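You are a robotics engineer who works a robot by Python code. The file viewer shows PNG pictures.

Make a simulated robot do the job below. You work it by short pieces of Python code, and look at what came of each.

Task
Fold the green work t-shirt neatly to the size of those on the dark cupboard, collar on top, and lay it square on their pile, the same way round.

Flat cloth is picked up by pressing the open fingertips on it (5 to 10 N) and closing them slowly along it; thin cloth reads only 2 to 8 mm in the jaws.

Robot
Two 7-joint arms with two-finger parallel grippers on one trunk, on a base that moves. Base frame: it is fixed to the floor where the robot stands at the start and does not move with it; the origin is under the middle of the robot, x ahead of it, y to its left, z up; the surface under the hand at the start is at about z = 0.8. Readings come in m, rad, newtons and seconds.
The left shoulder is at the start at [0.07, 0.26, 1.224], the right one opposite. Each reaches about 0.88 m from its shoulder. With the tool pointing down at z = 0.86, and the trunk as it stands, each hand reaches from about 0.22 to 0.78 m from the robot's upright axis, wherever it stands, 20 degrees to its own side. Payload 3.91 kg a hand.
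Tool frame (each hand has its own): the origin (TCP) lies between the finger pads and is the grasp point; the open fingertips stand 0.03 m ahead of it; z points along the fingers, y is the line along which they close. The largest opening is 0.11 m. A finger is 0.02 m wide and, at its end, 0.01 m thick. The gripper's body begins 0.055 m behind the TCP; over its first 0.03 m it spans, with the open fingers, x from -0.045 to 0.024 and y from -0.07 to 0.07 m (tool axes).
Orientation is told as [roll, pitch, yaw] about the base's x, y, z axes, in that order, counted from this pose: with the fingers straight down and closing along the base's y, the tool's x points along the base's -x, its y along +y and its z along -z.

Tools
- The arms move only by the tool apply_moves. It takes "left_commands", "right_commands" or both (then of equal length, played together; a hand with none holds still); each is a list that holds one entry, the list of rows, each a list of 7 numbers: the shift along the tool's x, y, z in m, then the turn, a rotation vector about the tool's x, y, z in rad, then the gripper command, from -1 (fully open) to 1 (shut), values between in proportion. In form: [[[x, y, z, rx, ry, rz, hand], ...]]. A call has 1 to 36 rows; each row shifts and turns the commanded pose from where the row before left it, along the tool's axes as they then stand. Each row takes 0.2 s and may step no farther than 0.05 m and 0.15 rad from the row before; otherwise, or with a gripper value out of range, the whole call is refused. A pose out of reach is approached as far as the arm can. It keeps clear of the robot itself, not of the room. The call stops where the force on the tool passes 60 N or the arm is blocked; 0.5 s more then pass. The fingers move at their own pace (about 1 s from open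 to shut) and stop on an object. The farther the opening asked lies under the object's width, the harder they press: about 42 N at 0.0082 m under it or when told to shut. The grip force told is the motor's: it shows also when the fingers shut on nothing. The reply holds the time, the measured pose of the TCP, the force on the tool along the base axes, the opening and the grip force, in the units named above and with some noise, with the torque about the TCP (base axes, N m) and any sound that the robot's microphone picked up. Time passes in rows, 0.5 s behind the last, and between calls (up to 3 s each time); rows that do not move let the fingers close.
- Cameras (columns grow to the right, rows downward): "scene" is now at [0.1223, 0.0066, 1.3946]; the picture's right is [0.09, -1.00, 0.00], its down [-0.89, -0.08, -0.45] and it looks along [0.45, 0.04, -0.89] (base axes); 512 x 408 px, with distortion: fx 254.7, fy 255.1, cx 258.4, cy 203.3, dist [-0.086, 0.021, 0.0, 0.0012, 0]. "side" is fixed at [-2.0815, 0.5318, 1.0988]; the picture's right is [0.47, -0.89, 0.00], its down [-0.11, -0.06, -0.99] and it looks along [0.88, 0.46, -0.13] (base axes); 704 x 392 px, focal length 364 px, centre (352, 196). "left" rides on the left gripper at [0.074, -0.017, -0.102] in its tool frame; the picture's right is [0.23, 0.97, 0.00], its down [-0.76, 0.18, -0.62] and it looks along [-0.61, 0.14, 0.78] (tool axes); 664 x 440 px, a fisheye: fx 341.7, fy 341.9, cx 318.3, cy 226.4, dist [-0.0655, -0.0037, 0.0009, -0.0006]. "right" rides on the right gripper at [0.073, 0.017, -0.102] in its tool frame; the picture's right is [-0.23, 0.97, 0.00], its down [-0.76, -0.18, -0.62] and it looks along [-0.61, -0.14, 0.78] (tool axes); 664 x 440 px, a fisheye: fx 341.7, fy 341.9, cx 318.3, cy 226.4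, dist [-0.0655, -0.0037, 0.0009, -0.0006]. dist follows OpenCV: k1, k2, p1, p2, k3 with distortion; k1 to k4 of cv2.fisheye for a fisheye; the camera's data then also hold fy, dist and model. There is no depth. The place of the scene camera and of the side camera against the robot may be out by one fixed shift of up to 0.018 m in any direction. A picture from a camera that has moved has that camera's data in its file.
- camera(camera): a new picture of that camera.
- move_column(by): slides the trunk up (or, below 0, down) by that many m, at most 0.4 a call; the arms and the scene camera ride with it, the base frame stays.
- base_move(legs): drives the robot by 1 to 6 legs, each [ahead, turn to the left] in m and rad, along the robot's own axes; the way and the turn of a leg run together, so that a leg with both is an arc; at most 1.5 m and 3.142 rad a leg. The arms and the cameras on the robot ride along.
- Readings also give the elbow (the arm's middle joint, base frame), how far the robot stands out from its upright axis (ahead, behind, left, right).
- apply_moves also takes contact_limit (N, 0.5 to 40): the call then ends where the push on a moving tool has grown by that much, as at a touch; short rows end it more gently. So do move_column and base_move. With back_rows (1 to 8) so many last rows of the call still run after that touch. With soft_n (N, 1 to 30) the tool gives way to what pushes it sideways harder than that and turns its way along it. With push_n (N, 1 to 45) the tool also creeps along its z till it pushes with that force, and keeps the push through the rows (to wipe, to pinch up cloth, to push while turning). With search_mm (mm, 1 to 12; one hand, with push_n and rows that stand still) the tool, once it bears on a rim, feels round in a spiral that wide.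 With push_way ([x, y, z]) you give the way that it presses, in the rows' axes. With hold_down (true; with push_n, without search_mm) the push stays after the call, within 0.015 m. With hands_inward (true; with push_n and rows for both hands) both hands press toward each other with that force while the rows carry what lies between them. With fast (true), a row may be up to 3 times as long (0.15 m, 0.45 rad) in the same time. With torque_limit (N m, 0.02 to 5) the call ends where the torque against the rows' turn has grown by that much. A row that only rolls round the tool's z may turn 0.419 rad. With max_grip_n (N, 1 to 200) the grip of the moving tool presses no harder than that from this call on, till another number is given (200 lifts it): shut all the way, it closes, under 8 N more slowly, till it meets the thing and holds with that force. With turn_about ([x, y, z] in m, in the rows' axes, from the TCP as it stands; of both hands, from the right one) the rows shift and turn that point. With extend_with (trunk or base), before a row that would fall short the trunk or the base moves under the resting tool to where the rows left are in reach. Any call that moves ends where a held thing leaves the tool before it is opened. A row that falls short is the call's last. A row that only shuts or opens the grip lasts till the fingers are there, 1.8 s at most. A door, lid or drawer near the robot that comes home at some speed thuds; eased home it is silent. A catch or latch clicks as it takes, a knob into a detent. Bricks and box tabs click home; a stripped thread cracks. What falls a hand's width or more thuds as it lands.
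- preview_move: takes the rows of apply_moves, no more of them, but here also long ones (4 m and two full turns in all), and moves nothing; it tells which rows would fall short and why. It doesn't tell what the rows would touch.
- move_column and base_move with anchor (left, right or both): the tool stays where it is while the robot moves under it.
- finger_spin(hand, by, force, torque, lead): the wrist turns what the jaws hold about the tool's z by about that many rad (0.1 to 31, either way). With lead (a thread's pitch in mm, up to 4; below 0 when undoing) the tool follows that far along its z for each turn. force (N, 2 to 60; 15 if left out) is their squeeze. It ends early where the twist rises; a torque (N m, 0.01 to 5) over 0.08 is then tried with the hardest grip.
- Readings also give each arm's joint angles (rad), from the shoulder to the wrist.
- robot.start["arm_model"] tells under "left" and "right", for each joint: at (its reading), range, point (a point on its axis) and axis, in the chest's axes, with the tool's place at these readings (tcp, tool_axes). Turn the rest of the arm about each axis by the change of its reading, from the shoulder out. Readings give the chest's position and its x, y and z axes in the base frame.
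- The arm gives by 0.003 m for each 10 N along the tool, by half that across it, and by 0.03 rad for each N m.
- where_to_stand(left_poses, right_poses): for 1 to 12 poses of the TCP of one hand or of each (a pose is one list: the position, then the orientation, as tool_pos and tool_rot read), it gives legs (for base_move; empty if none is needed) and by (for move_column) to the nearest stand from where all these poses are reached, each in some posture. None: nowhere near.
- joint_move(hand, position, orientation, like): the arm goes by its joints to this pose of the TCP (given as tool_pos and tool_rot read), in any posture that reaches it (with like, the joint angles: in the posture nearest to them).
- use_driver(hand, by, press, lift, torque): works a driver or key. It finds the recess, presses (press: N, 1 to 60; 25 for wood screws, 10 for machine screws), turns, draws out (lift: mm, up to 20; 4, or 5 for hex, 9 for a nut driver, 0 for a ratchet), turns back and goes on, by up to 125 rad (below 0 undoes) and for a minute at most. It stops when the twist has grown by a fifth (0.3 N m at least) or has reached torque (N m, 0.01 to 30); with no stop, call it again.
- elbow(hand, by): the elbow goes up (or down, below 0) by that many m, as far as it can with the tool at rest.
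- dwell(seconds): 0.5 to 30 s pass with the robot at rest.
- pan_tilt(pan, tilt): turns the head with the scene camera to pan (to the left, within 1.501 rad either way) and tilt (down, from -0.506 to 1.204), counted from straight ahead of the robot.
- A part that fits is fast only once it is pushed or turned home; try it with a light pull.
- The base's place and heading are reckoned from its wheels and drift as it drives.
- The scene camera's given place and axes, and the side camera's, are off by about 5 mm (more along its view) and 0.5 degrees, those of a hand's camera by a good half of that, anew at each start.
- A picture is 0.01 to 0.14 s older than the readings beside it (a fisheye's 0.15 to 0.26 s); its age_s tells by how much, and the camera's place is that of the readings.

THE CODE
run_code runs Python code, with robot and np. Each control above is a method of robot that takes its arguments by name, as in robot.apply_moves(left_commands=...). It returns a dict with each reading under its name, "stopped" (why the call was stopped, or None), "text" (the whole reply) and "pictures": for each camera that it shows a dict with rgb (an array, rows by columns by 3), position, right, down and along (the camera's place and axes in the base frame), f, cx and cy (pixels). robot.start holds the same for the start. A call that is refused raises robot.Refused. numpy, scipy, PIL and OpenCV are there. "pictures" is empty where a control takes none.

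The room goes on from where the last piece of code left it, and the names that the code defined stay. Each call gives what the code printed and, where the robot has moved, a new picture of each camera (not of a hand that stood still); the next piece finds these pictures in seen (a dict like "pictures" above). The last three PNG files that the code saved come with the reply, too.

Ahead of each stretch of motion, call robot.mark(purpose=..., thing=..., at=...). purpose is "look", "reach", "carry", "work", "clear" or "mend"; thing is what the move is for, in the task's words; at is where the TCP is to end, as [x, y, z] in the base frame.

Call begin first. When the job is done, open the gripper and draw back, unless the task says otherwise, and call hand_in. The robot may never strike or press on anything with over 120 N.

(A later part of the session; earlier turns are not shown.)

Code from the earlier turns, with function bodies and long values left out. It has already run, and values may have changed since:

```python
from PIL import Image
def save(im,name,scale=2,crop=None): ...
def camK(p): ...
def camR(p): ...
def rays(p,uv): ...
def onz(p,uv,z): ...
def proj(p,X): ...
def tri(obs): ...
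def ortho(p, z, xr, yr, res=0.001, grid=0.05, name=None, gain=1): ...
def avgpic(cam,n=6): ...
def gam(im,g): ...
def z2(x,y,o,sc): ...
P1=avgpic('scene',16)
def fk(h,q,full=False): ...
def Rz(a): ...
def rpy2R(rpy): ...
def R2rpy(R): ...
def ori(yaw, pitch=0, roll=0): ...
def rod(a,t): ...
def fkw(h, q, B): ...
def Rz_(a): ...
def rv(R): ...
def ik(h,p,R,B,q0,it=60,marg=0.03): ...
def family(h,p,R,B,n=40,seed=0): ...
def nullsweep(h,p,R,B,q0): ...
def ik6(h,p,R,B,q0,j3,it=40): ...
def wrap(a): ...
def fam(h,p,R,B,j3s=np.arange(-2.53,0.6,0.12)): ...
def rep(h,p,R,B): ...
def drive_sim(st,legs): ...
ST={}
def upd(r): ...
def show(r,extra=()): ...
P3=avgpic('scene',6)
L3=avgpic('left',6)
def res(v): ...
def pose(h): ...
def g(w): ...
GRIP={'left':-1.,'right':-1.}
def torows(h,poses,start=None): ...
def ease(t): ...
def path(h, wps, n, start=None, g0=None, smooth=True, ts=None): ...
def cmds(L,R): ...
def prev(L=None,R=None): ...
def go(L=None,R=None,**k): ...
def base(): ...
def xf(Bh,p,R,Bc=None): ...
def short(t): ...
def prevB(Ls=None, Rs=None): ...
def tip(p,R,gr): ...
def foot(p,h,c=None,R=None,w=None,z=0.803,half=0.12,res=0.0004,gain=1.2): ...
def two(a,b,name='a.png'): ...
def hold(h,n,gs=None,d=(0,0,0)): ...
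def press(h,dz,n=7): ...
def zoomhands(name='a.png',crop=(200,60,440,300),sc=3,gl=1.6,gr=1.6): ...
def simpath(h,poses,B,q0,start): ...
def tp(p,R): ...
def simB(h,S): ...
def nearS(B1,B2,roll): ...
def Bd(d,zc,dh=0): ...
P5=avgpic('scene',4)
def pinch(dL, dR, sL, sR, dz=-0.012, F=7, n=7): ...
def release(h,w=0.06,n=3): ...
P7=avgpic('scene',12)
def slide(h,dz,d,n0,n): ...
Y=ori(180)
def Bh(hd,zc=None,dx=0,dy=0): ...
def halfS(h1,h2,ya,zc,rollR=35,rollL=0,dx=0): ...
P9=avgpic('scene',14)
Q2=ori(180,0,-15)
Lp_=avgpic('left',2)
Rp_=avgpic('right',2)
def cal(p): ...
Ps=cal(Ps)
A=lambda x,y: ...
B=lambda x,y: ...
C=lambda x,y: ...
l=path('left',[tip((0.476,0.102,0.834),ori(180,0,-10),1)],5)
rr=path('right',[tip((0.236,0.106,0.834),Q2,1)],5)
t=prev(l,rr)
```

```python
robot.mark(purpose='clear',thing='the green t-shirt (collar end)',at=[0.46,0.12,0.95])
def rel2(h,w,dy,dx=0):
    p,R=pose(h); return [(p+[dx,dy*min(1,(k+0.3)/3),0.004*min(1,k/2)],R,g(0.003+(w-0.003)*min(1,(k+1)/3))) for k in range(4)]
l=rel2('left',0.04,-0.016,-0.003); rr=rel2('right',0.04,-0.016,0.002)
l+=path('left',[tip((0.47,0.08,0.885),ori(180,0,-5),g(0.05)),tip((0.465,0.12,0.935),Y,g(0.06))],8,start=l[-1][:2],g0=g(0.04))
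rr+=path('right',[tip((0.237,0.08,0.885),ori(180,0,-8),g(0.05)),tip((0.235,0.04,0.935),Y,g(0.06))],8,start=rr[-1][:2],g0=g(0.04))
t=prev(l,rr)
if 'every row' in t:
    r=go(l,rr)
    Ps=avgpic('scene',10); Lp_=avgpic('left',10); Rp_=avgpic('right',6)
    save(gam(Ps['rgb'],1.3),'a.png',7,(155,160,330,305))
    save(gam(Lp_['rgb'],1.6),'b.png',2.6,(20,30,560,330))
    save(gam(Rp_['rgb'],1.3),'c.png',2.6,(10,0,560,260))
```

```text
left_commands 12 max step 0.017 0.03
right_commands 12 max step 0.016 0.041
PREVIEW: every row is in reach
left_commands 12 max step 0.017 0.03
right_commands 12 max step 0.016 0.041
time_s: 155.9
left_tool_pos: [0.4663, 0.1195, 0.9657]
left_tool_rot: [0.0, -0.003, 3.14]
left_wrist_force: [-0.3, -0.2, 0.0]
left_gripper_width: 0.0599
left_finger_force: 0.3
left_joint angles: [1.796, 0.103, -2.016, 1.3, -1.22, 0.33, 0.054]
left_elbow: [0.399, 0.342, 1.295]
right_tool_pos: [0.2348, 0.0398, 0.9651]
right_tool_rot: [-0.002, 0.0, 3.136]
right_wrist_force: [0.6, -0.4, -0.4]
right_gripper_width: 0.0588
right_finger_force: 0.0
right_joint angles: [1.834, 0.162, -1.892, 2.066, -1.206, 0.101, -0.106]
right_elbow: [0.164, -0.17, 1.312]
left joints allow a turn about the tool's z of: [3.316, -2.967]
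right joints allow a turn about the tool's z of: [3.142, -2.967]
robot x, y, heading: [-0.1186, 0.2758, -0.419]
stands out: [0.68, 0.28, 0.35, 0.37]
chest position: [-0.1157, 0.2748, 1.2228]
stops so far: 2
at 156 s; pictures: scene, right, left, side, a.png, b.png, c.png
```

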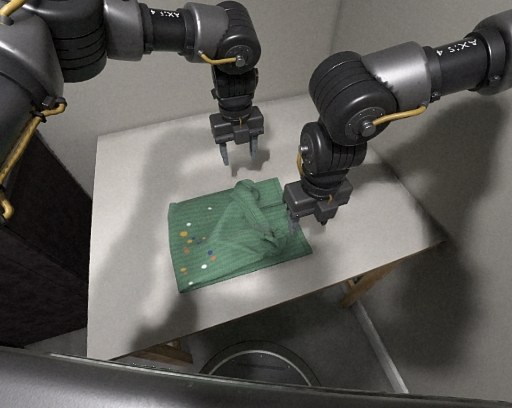

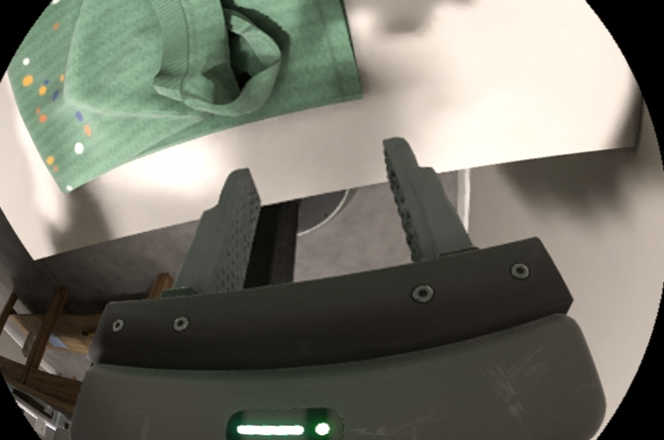

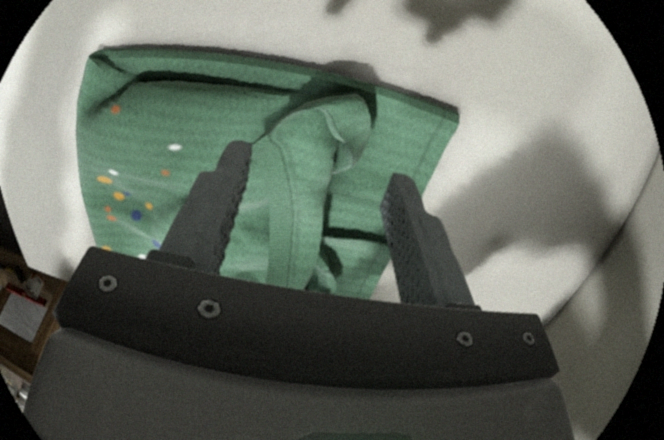

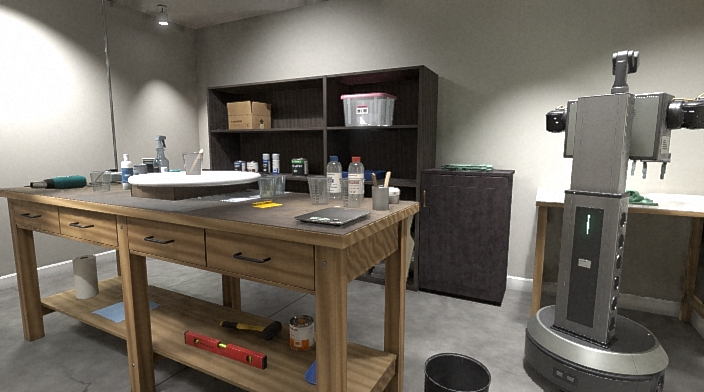

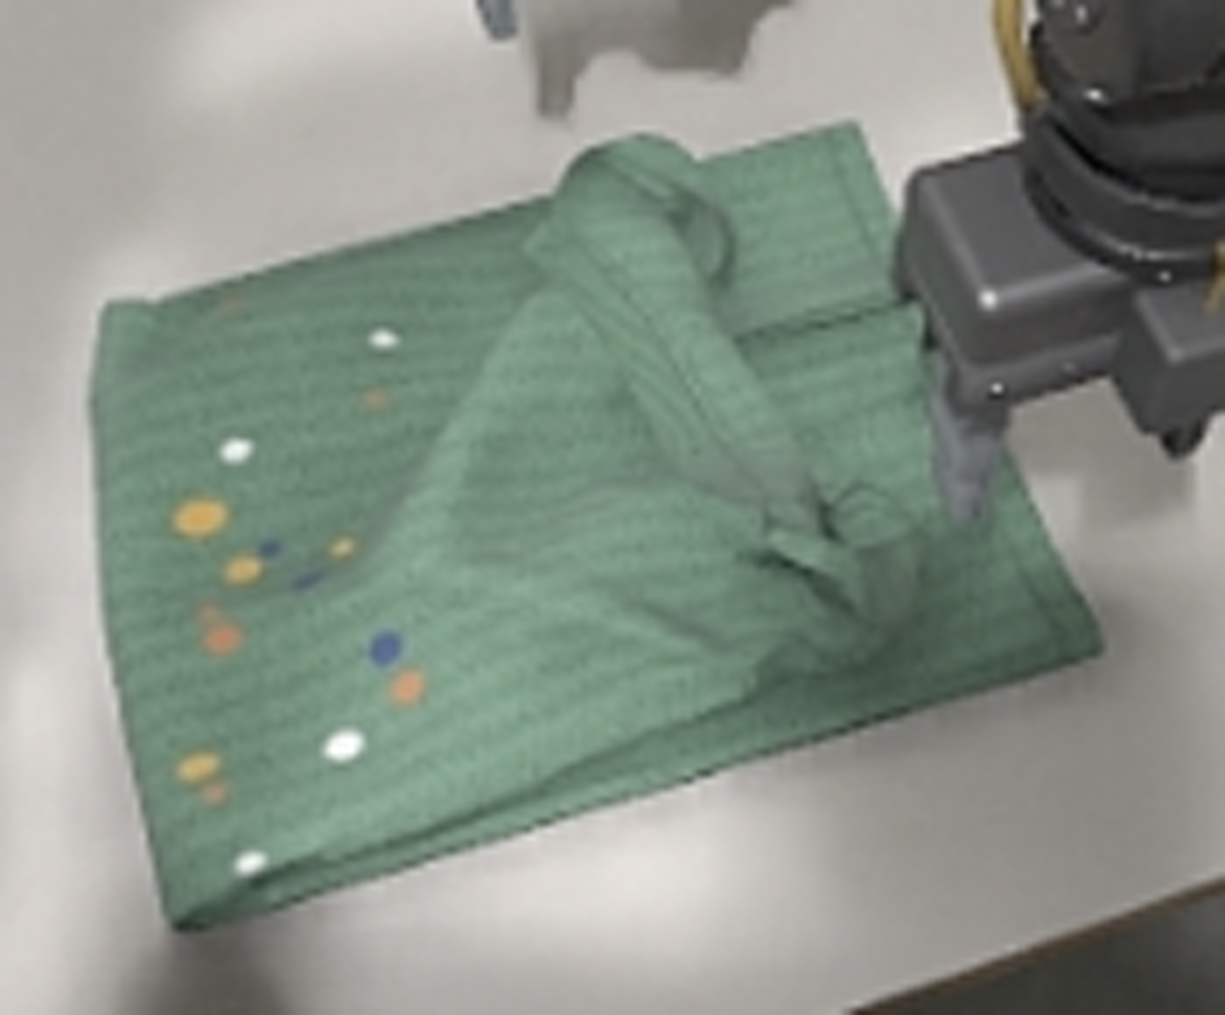

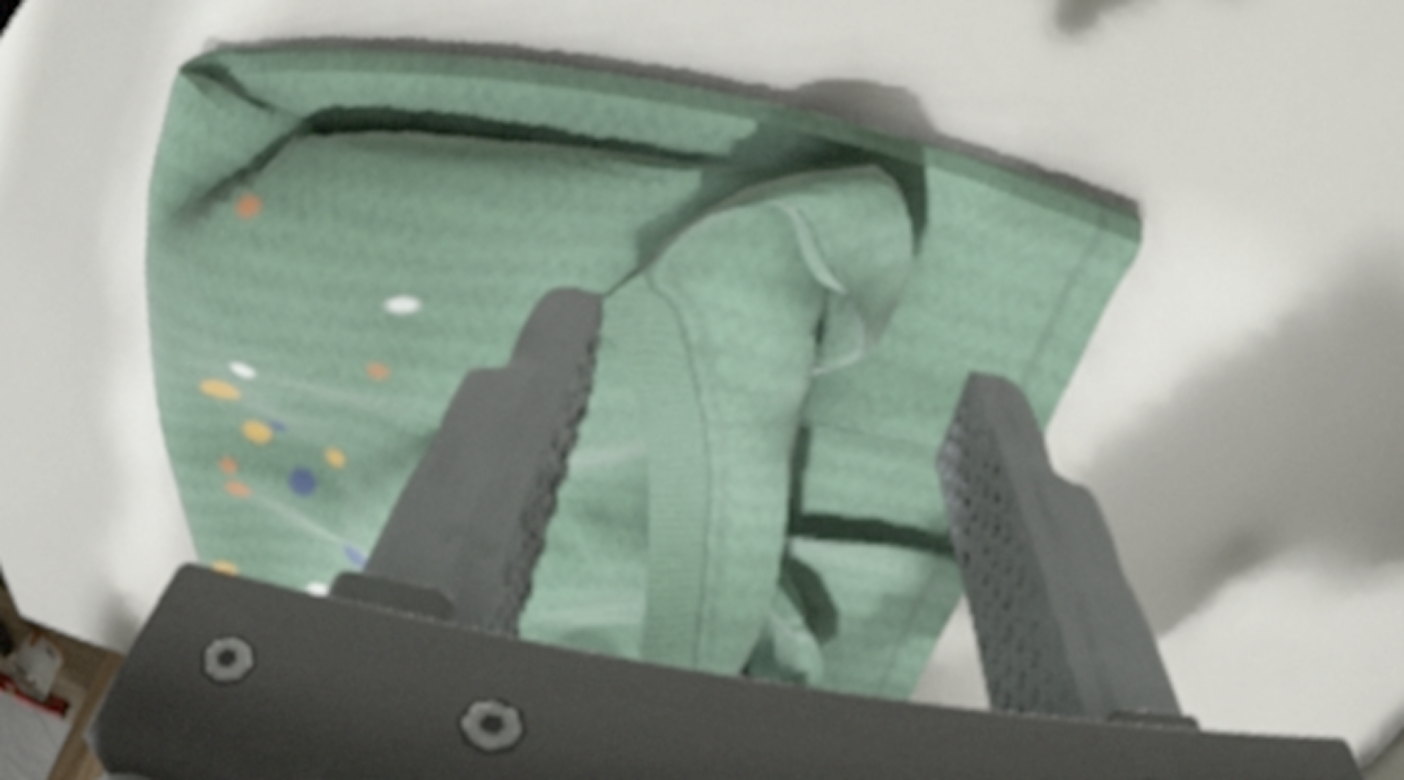

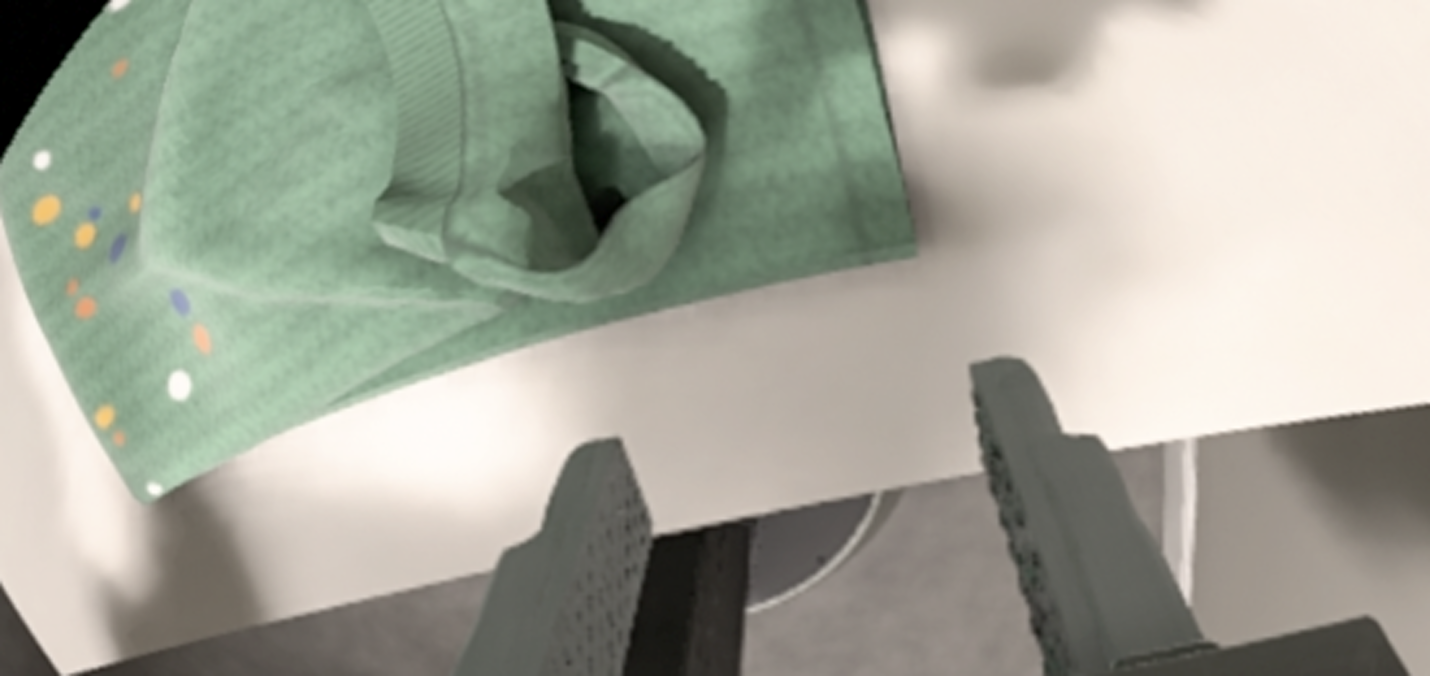

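```python
Pc=cal(Ps)
for nm,obs in dict(white_far=[(Pc,A(383,339)),(Lp_,B(402,305))],or_far=[(Pc,A(375,400)),(Lp_,B(377,371)),(Rp_,C(120,68))],or_edge=[(Pc,A(230,306)),(Lp_,B(248,206))],
   yel_big=[(Pc,A(200,517)),(Rp_,C(46,209)),(Lp_,B(220,389))],white_mid=[(Pc,A(235,450)),(Rp_,C(41,160)),(Lp_,B(243,371))],yel_c=[(Pc,A(343,547)),(Lp_,B(335,458))],blue=[(Pc,A(386,648)),(Rp_,C(179,302))],white_near=[(Pc,A(343,745)),(Rp_,C(179,385))],
   collar_tipN=[(Pc,A(770,535)),(Rp_,C(375,218))],neckN=[(Pc,A(822,530)),(Rp_,C(445,255))],neckF=[(Pc,A(560,232)),(Lp_,B(652,275))],cornerF=[(Pc,A(612,160)),(Lp_,B(790,205))],hemN=[(Pc,A(1102,648)),(Rp_,C(916,252))],hemF=[(Pc,A(856,122)),(Lp_,B(1141,210))],foldN=[(Pc,A(178,928)),(Rp_,C(145,502))],foldF=[(Pc,A(105,302)),(Lp_,B(183,68))]).items():
    X,e=tri(obs); print(nm,np.round(X,3),e)
a=ortho(Pc,0.845,(0.19,0.53),(-0.03,0.38),res=0.0007,grid=0.02,gain=1.3); b_=ortho(Lp_,0.845,(0.19,0.53),(-0.03,0.38),res=0.0007,grid=0.02,gain=1.6); c=ortho(Rp_,0.845,(0.19,0.53),(-0.03,0.38),res=0.0007,grid=0.02,gain=1.3)
Image.fromarray(np.vstack([np.hstack([a,b_]),np.hstack([c,c*0])])).save('a.png')
save(gam(avgpic('side',10)['rgb'],1.0),'b.png',14,(615,180,675,215))
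```

```text
white_far [0.414 0.227 0.839] [array([0.7, 0. ]), array([-2. , -0.6])]
or_far [0.39  0.235 0.836] [array([1. , 0.1]), array([ 0.4, -2.5]), array([-2.6,  2.6])]
or_edge [0.444 0.28  0.844] [array([0.5, 0.1]), array([-1.3, -0.4])]
yel_big [0.366 0.307 0.828] [array([0.9, 0.2]), array([-2. ,  2.5]), array([ 0.6, -2.3])]
white_mid [0.383 0.288 0.839] [array([1. , 0.2]), array([-2. ,  2.6]), array([ 0.1, -2.6])]
yel_c [0.34  0.26  0.826] [array([0.5, 0. ]), array([-1.2, -0.3])]
blue [0.297 0.254 0.822] [array([0.4, 0.4]), array([-1.2, -0.4])]
white_near [0.267 0.276 0.82 ] [array([0.5, 0.5]), array([-1.3, -0.5])]
collar_tipN [0.285 0.127 0.869] [array([-3.5, -2.7]), array([13. ,  5.9])]
neckN [0.272 0.111 0.878] [array([-2.4, -1.5]), array([9. , 3.7])]
neckF [0.439 0.151 0.845] [array([ 0.3, -0.1]), array([-1.2, -0.4])]
cornerF [0.468 0.12  0.846] [array([ 0.7, -0.2]), array([-2.9, -1. ])]
hemN [0.225 0.009 0.805] [array([ 0.9, -0. ]), array([-2.8, -0.7])]
hemF [0.486 0.007 0.809] [array([ 0.3, -0.3]), array([-1.4, -0.5])]
foldN [0.225 0.342 0.812] [array([0.4, 0.4]), array([-0.9, -0.3])]
foldF [0.484 0.331 0.816] [array([0.8, 0.3]), array([-2.1, -0.6])]
at 156 s; pictures: a.png, b.png
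```

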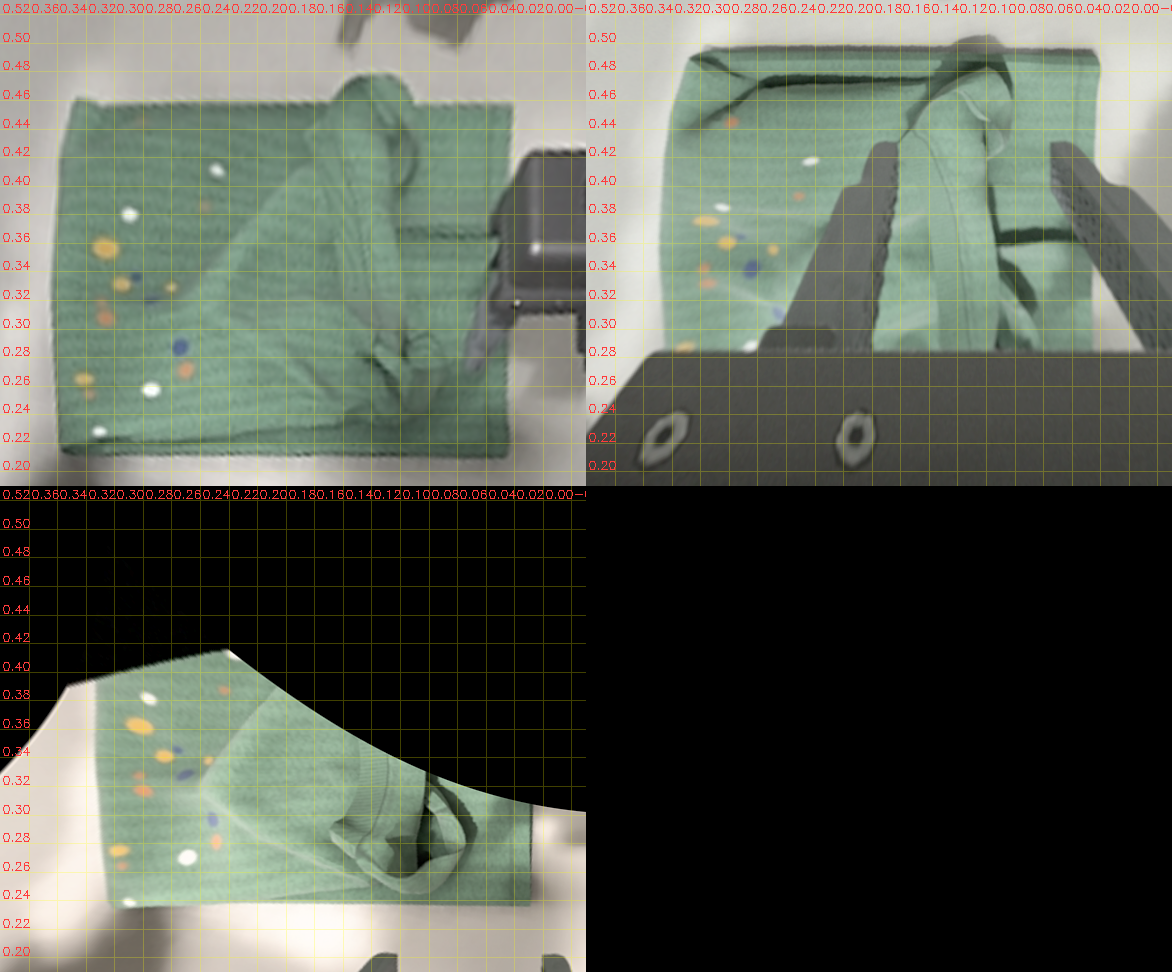

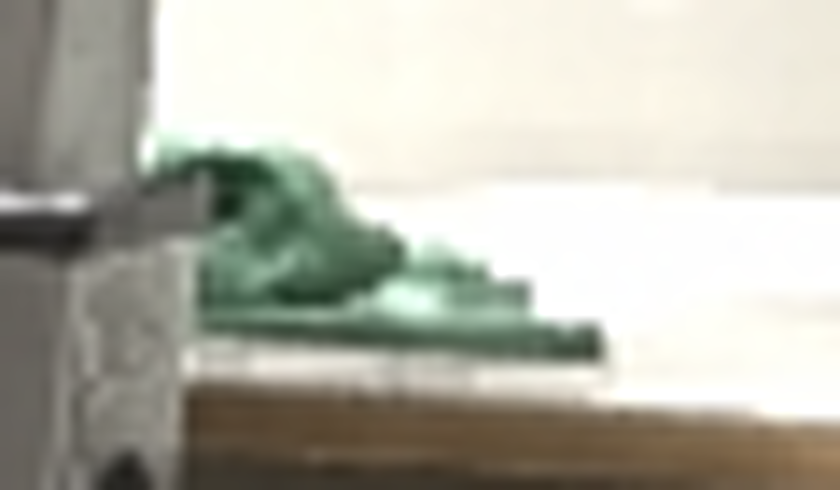

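```python
robot.mark(purpose='work',thing='the green t-shirt (brush the collar flat)',at=[0.44,0.02,0.85])
O=ori(-90); w=0.05
def brush(xL,xR):
    l=path('left',[tip((xL,0.19,0.90),ori(-110),g(w)),tip((xL,0.205,0.846),O,g(w))],16)
    rr=path('right',[tip((xR,0.18,0.915),ori(-115),g(w)),tip((xR,0.205,0.836),O,g(w))],16)
    l2=path('left',[tip((xL,0.165,0.838),O,g(w)),tip((xL+0.002,0.10,0.830),O,g(w)),tip((xL+0.005,0.05,0.821),O,g(w)),tip((xL+0.007,0.015,0.821),O,g(w)),tip((xL+0.007,0.005,0.845),O,g(w))],18,start=l[-1][:2],g0=g(w))
    r2=path('right',[tip((xR,0.165,0.830),O,g(w)),tip((xR-0.003,0.10,0.826),O,g(w)),tip((xR-0.008,0.05,0.821),O,g(w)),tip((xR-0.012,0.015,0.821),O,g(w)),tip((xR-0.012,0.005,0.845),O,g(w))],18,start=rr[-1][:2],g0=g(w))
    return l,rr,l2,r2
for xL,xR in[(0.43,0.28),(0.435,0.275),(0.44,0.27),(0.445,0.26)]:
    l,rr,l2,r2=brush(xL,xR); print(xL,xR); t=prev(l+l2,rr+r2)
```

```text
0.43 0.28
left_commands 34 max step 0.015 0.122
right_commands 34 max step 0.02 0.123
PREVIEW: every row is in reach
0.435 0.275
left_commands 34 max step 0.015 0.122
right_commands 34 max step 0.02 0.123
PREVIEW: every row is in reach
0.44 0.27
left_commands 34 max step 0.015 0.122
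right_commands 34 max step 0.02 0.123
PREVIEW: every row is in reach
0.445 0.26
left_commands 34 max step 0.015 0.122
right_commands 34 max step 0.02 0.123
PREVIEW: every row is in reach
at 156 s; pictures: scene, side
```

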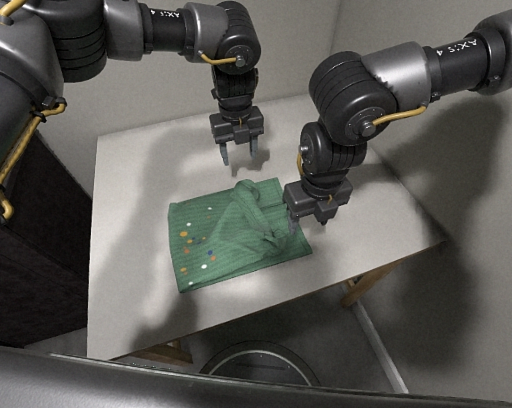

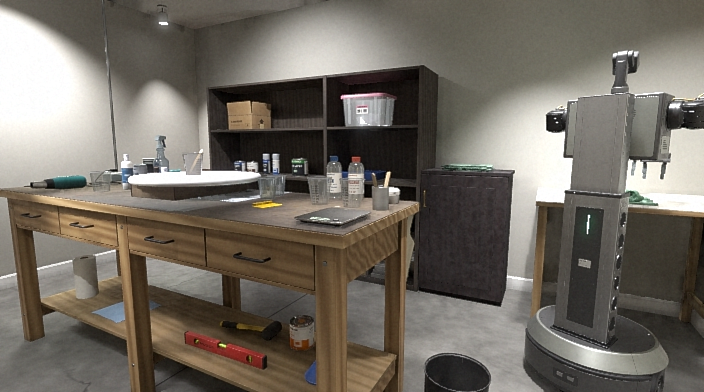

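```python
l,rr,l2,r2=brush(0.43,0.28)
r=upd(robot.apply_moves(**cmds(l+l2,rr+r2))); GRIP['left']=GRIP['right']=g(w); print(r['stopped'],ST['left_wrist_force'],ST['right_wrist_force'])
l=path('left',[tip((0.45,0.03,0.93),O,g(w))],6); rr=path('right',[tip((0.255,0.0,0.93),O,g(w))],6)
r=go(l,rr)
def look3(c1=(155,160,330,305)):
    global Ps,Lp_,Rp_
    Ps=avgpic('scene',10); Lp_=avgpic('left',10); Rp_=avgpic('right',6)
    save(gam(Ps['rgb'],1.3),'a.png',7,c1); save(gam(Lp_['rgb'],1.6),'b.png',2,(0,0,664,330)); save(gam(Rp_['rgb'],1.3),'c.png',2,(0,0,664,330))
look3()
```

```text
left_commands 34 max step 0.015 0.122
right_commands 34 max step 0.02 0.123
None [0.3, -0.3, 0.1] [0.1, -0.3, -0.4]
left_commands 6 max step 0.019 0.001
right_commands 6 max step 0.018 0.001
time_s: 164.9
left_tool_pos: [0.4507, 0.0308, 0.961]
left_tool_rot: [0.002, -0.003, -1.571]
left_wrist_force: [-0.2, -0.3, 0.0]
left_gripper_width: 0.0488
left_finger_force: 0.0
left_joint angles: [1.733, -0.18, -2.039, 0.885, -1.272, 0.433, 1.515]
left_elbow: [0.348, 0.248, 1.269]
right_tool_pos: [0.2548, 0.0, 0.9596]
right_tool_rot: [0.005, -0.002, -1.566]
right_wrist_force: [0.5, -0.5, 0.1]
right_gripper_width: 0.05
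right_finger_force: 0.1
right_joint angles: [1.899, 0.206, -2.046, 1.997, -1.075, 0.127, -1.822]
right_elbow: [0.15, -0.184, 1.332]
left joints allow a turn about the tool's z of: [4.887, -1.571]
right joints allow a turn about the tool's z of: [4.887, -1.222]
robot x, y, heading: [-0.1186, 0.2758, -0.419]
stands out: [0.68, 0.28, 0.33, 0.38]
chest position: [-0.116, 0.2751, 1.2237]
stops so far: 2
at 165 s; pictures: scene, right, left, side, a.png, b.png, c.png
```

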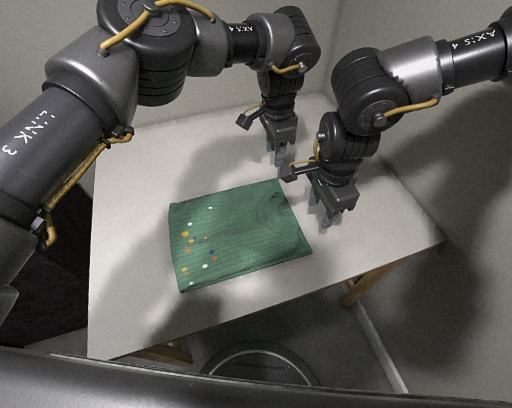

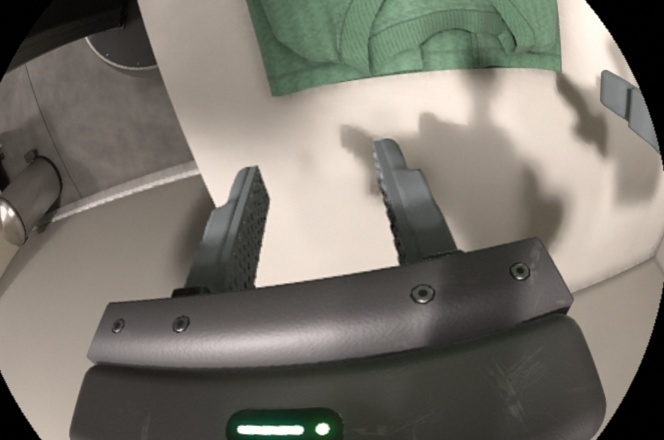

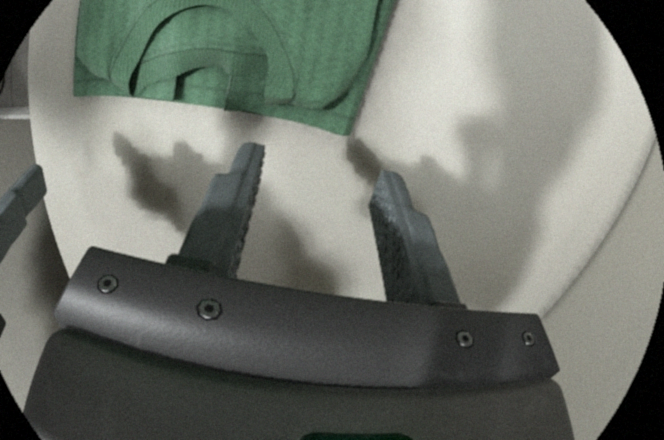

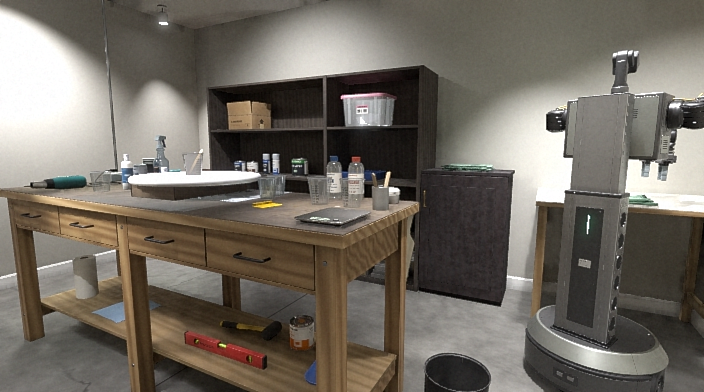

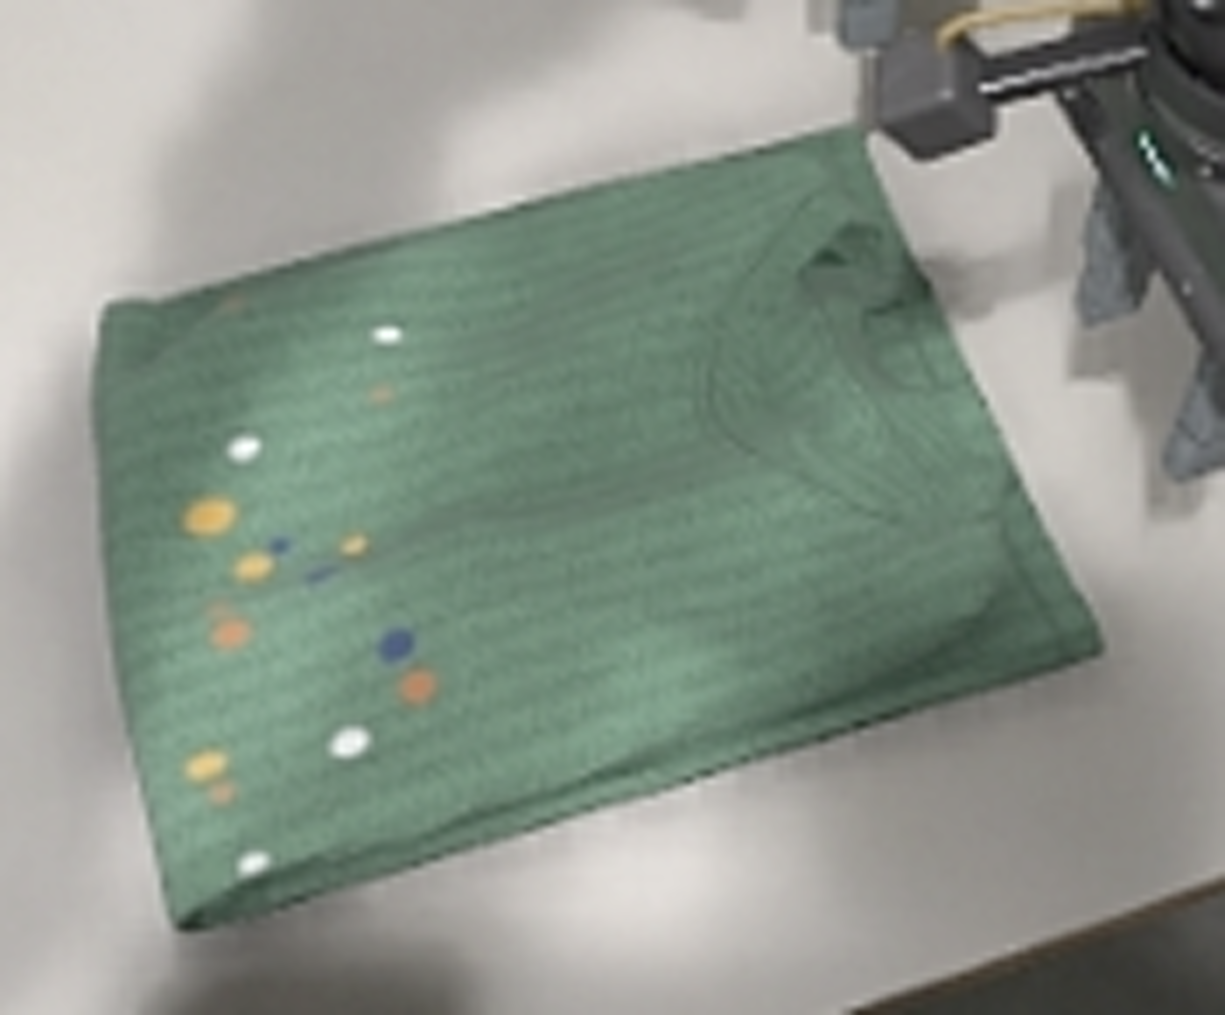

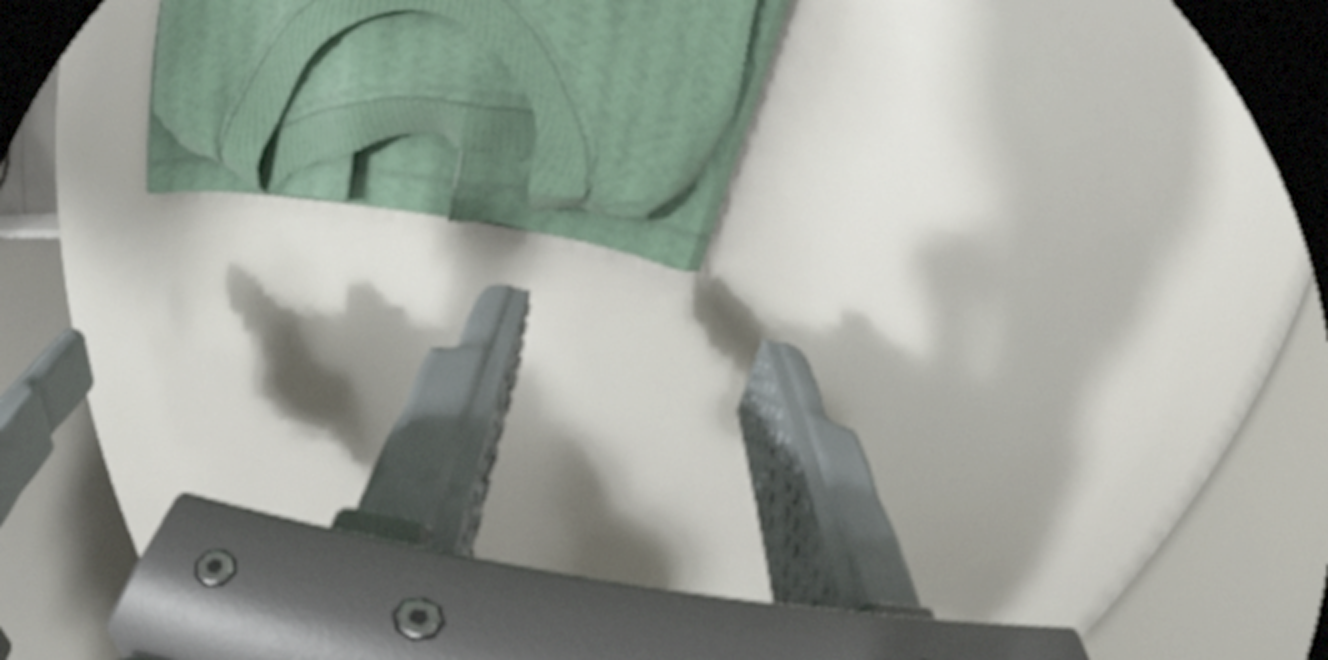

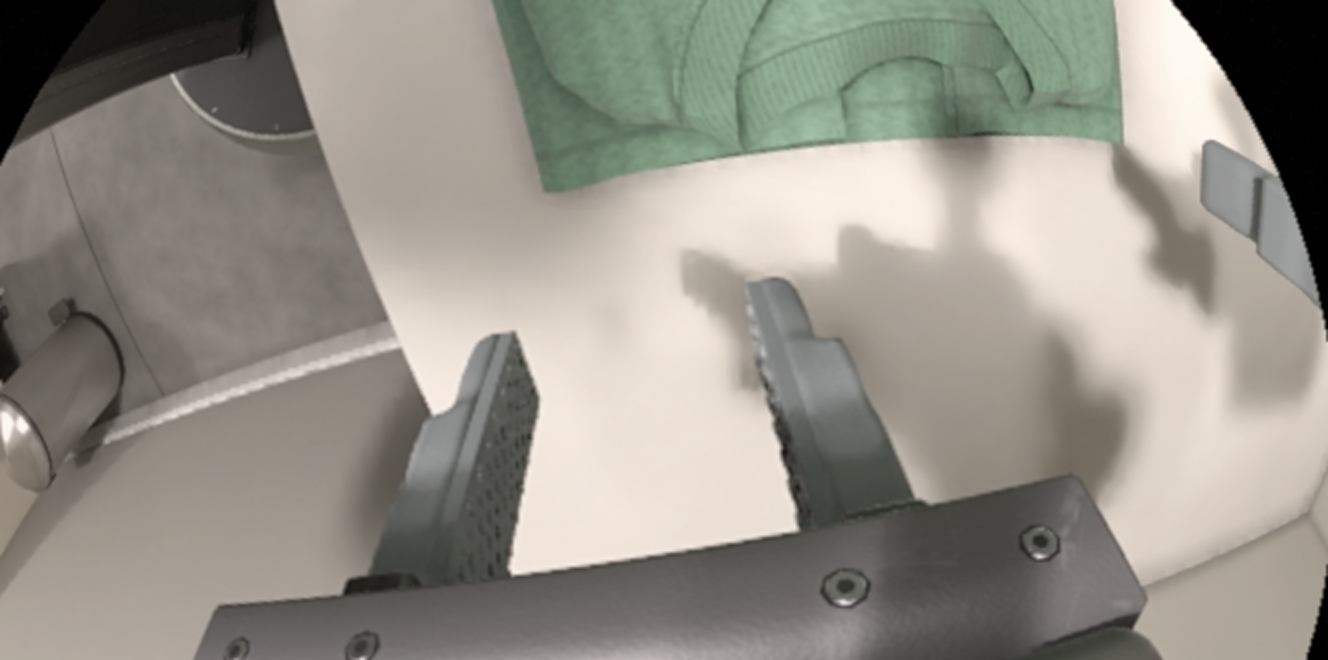

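```python
a=ortho(cal(P9),0.0,(-0.3,0.9),(0.4,1.9),res=0.002,grid=0.1,gain=2.0); b_=ortho(cal(P5),0.0,(-0.3,0.9),(0.4,1.9),res=0.002,grid=0.1,gain=2.0)
c=ortho(L3,0.0,(-0.3,0.9),(0.4,1.9),res=0.002,grid=0.1,gain=2.0); d=ortho(cal(P3),0.0,(-0.3,0.9),(0.4,1.9),res=0.002,grid=0.1,gain=2.0)
Image.fromarray(np.vstack([np.hstack([a,b_]),np.hstack([c,d])])).save('a.png')
save(gam(P9['rgb'],1.8),'b.png',5,(0,60,250,300))
a=ortho(cal(P7),0.93,(0.2,1.0),(0.6,1.7),res=0.0015,grid=0.05,gain=2.0); b_=ortho(cal(P1),0.93,(0.2,1.0),(0.6,1.7),res=0.0015,grid=0.05,gain=2.0)
two(a,b_,'c.png')
```

```text
at 165 s; pictures: a.png, b.png, c.png
```

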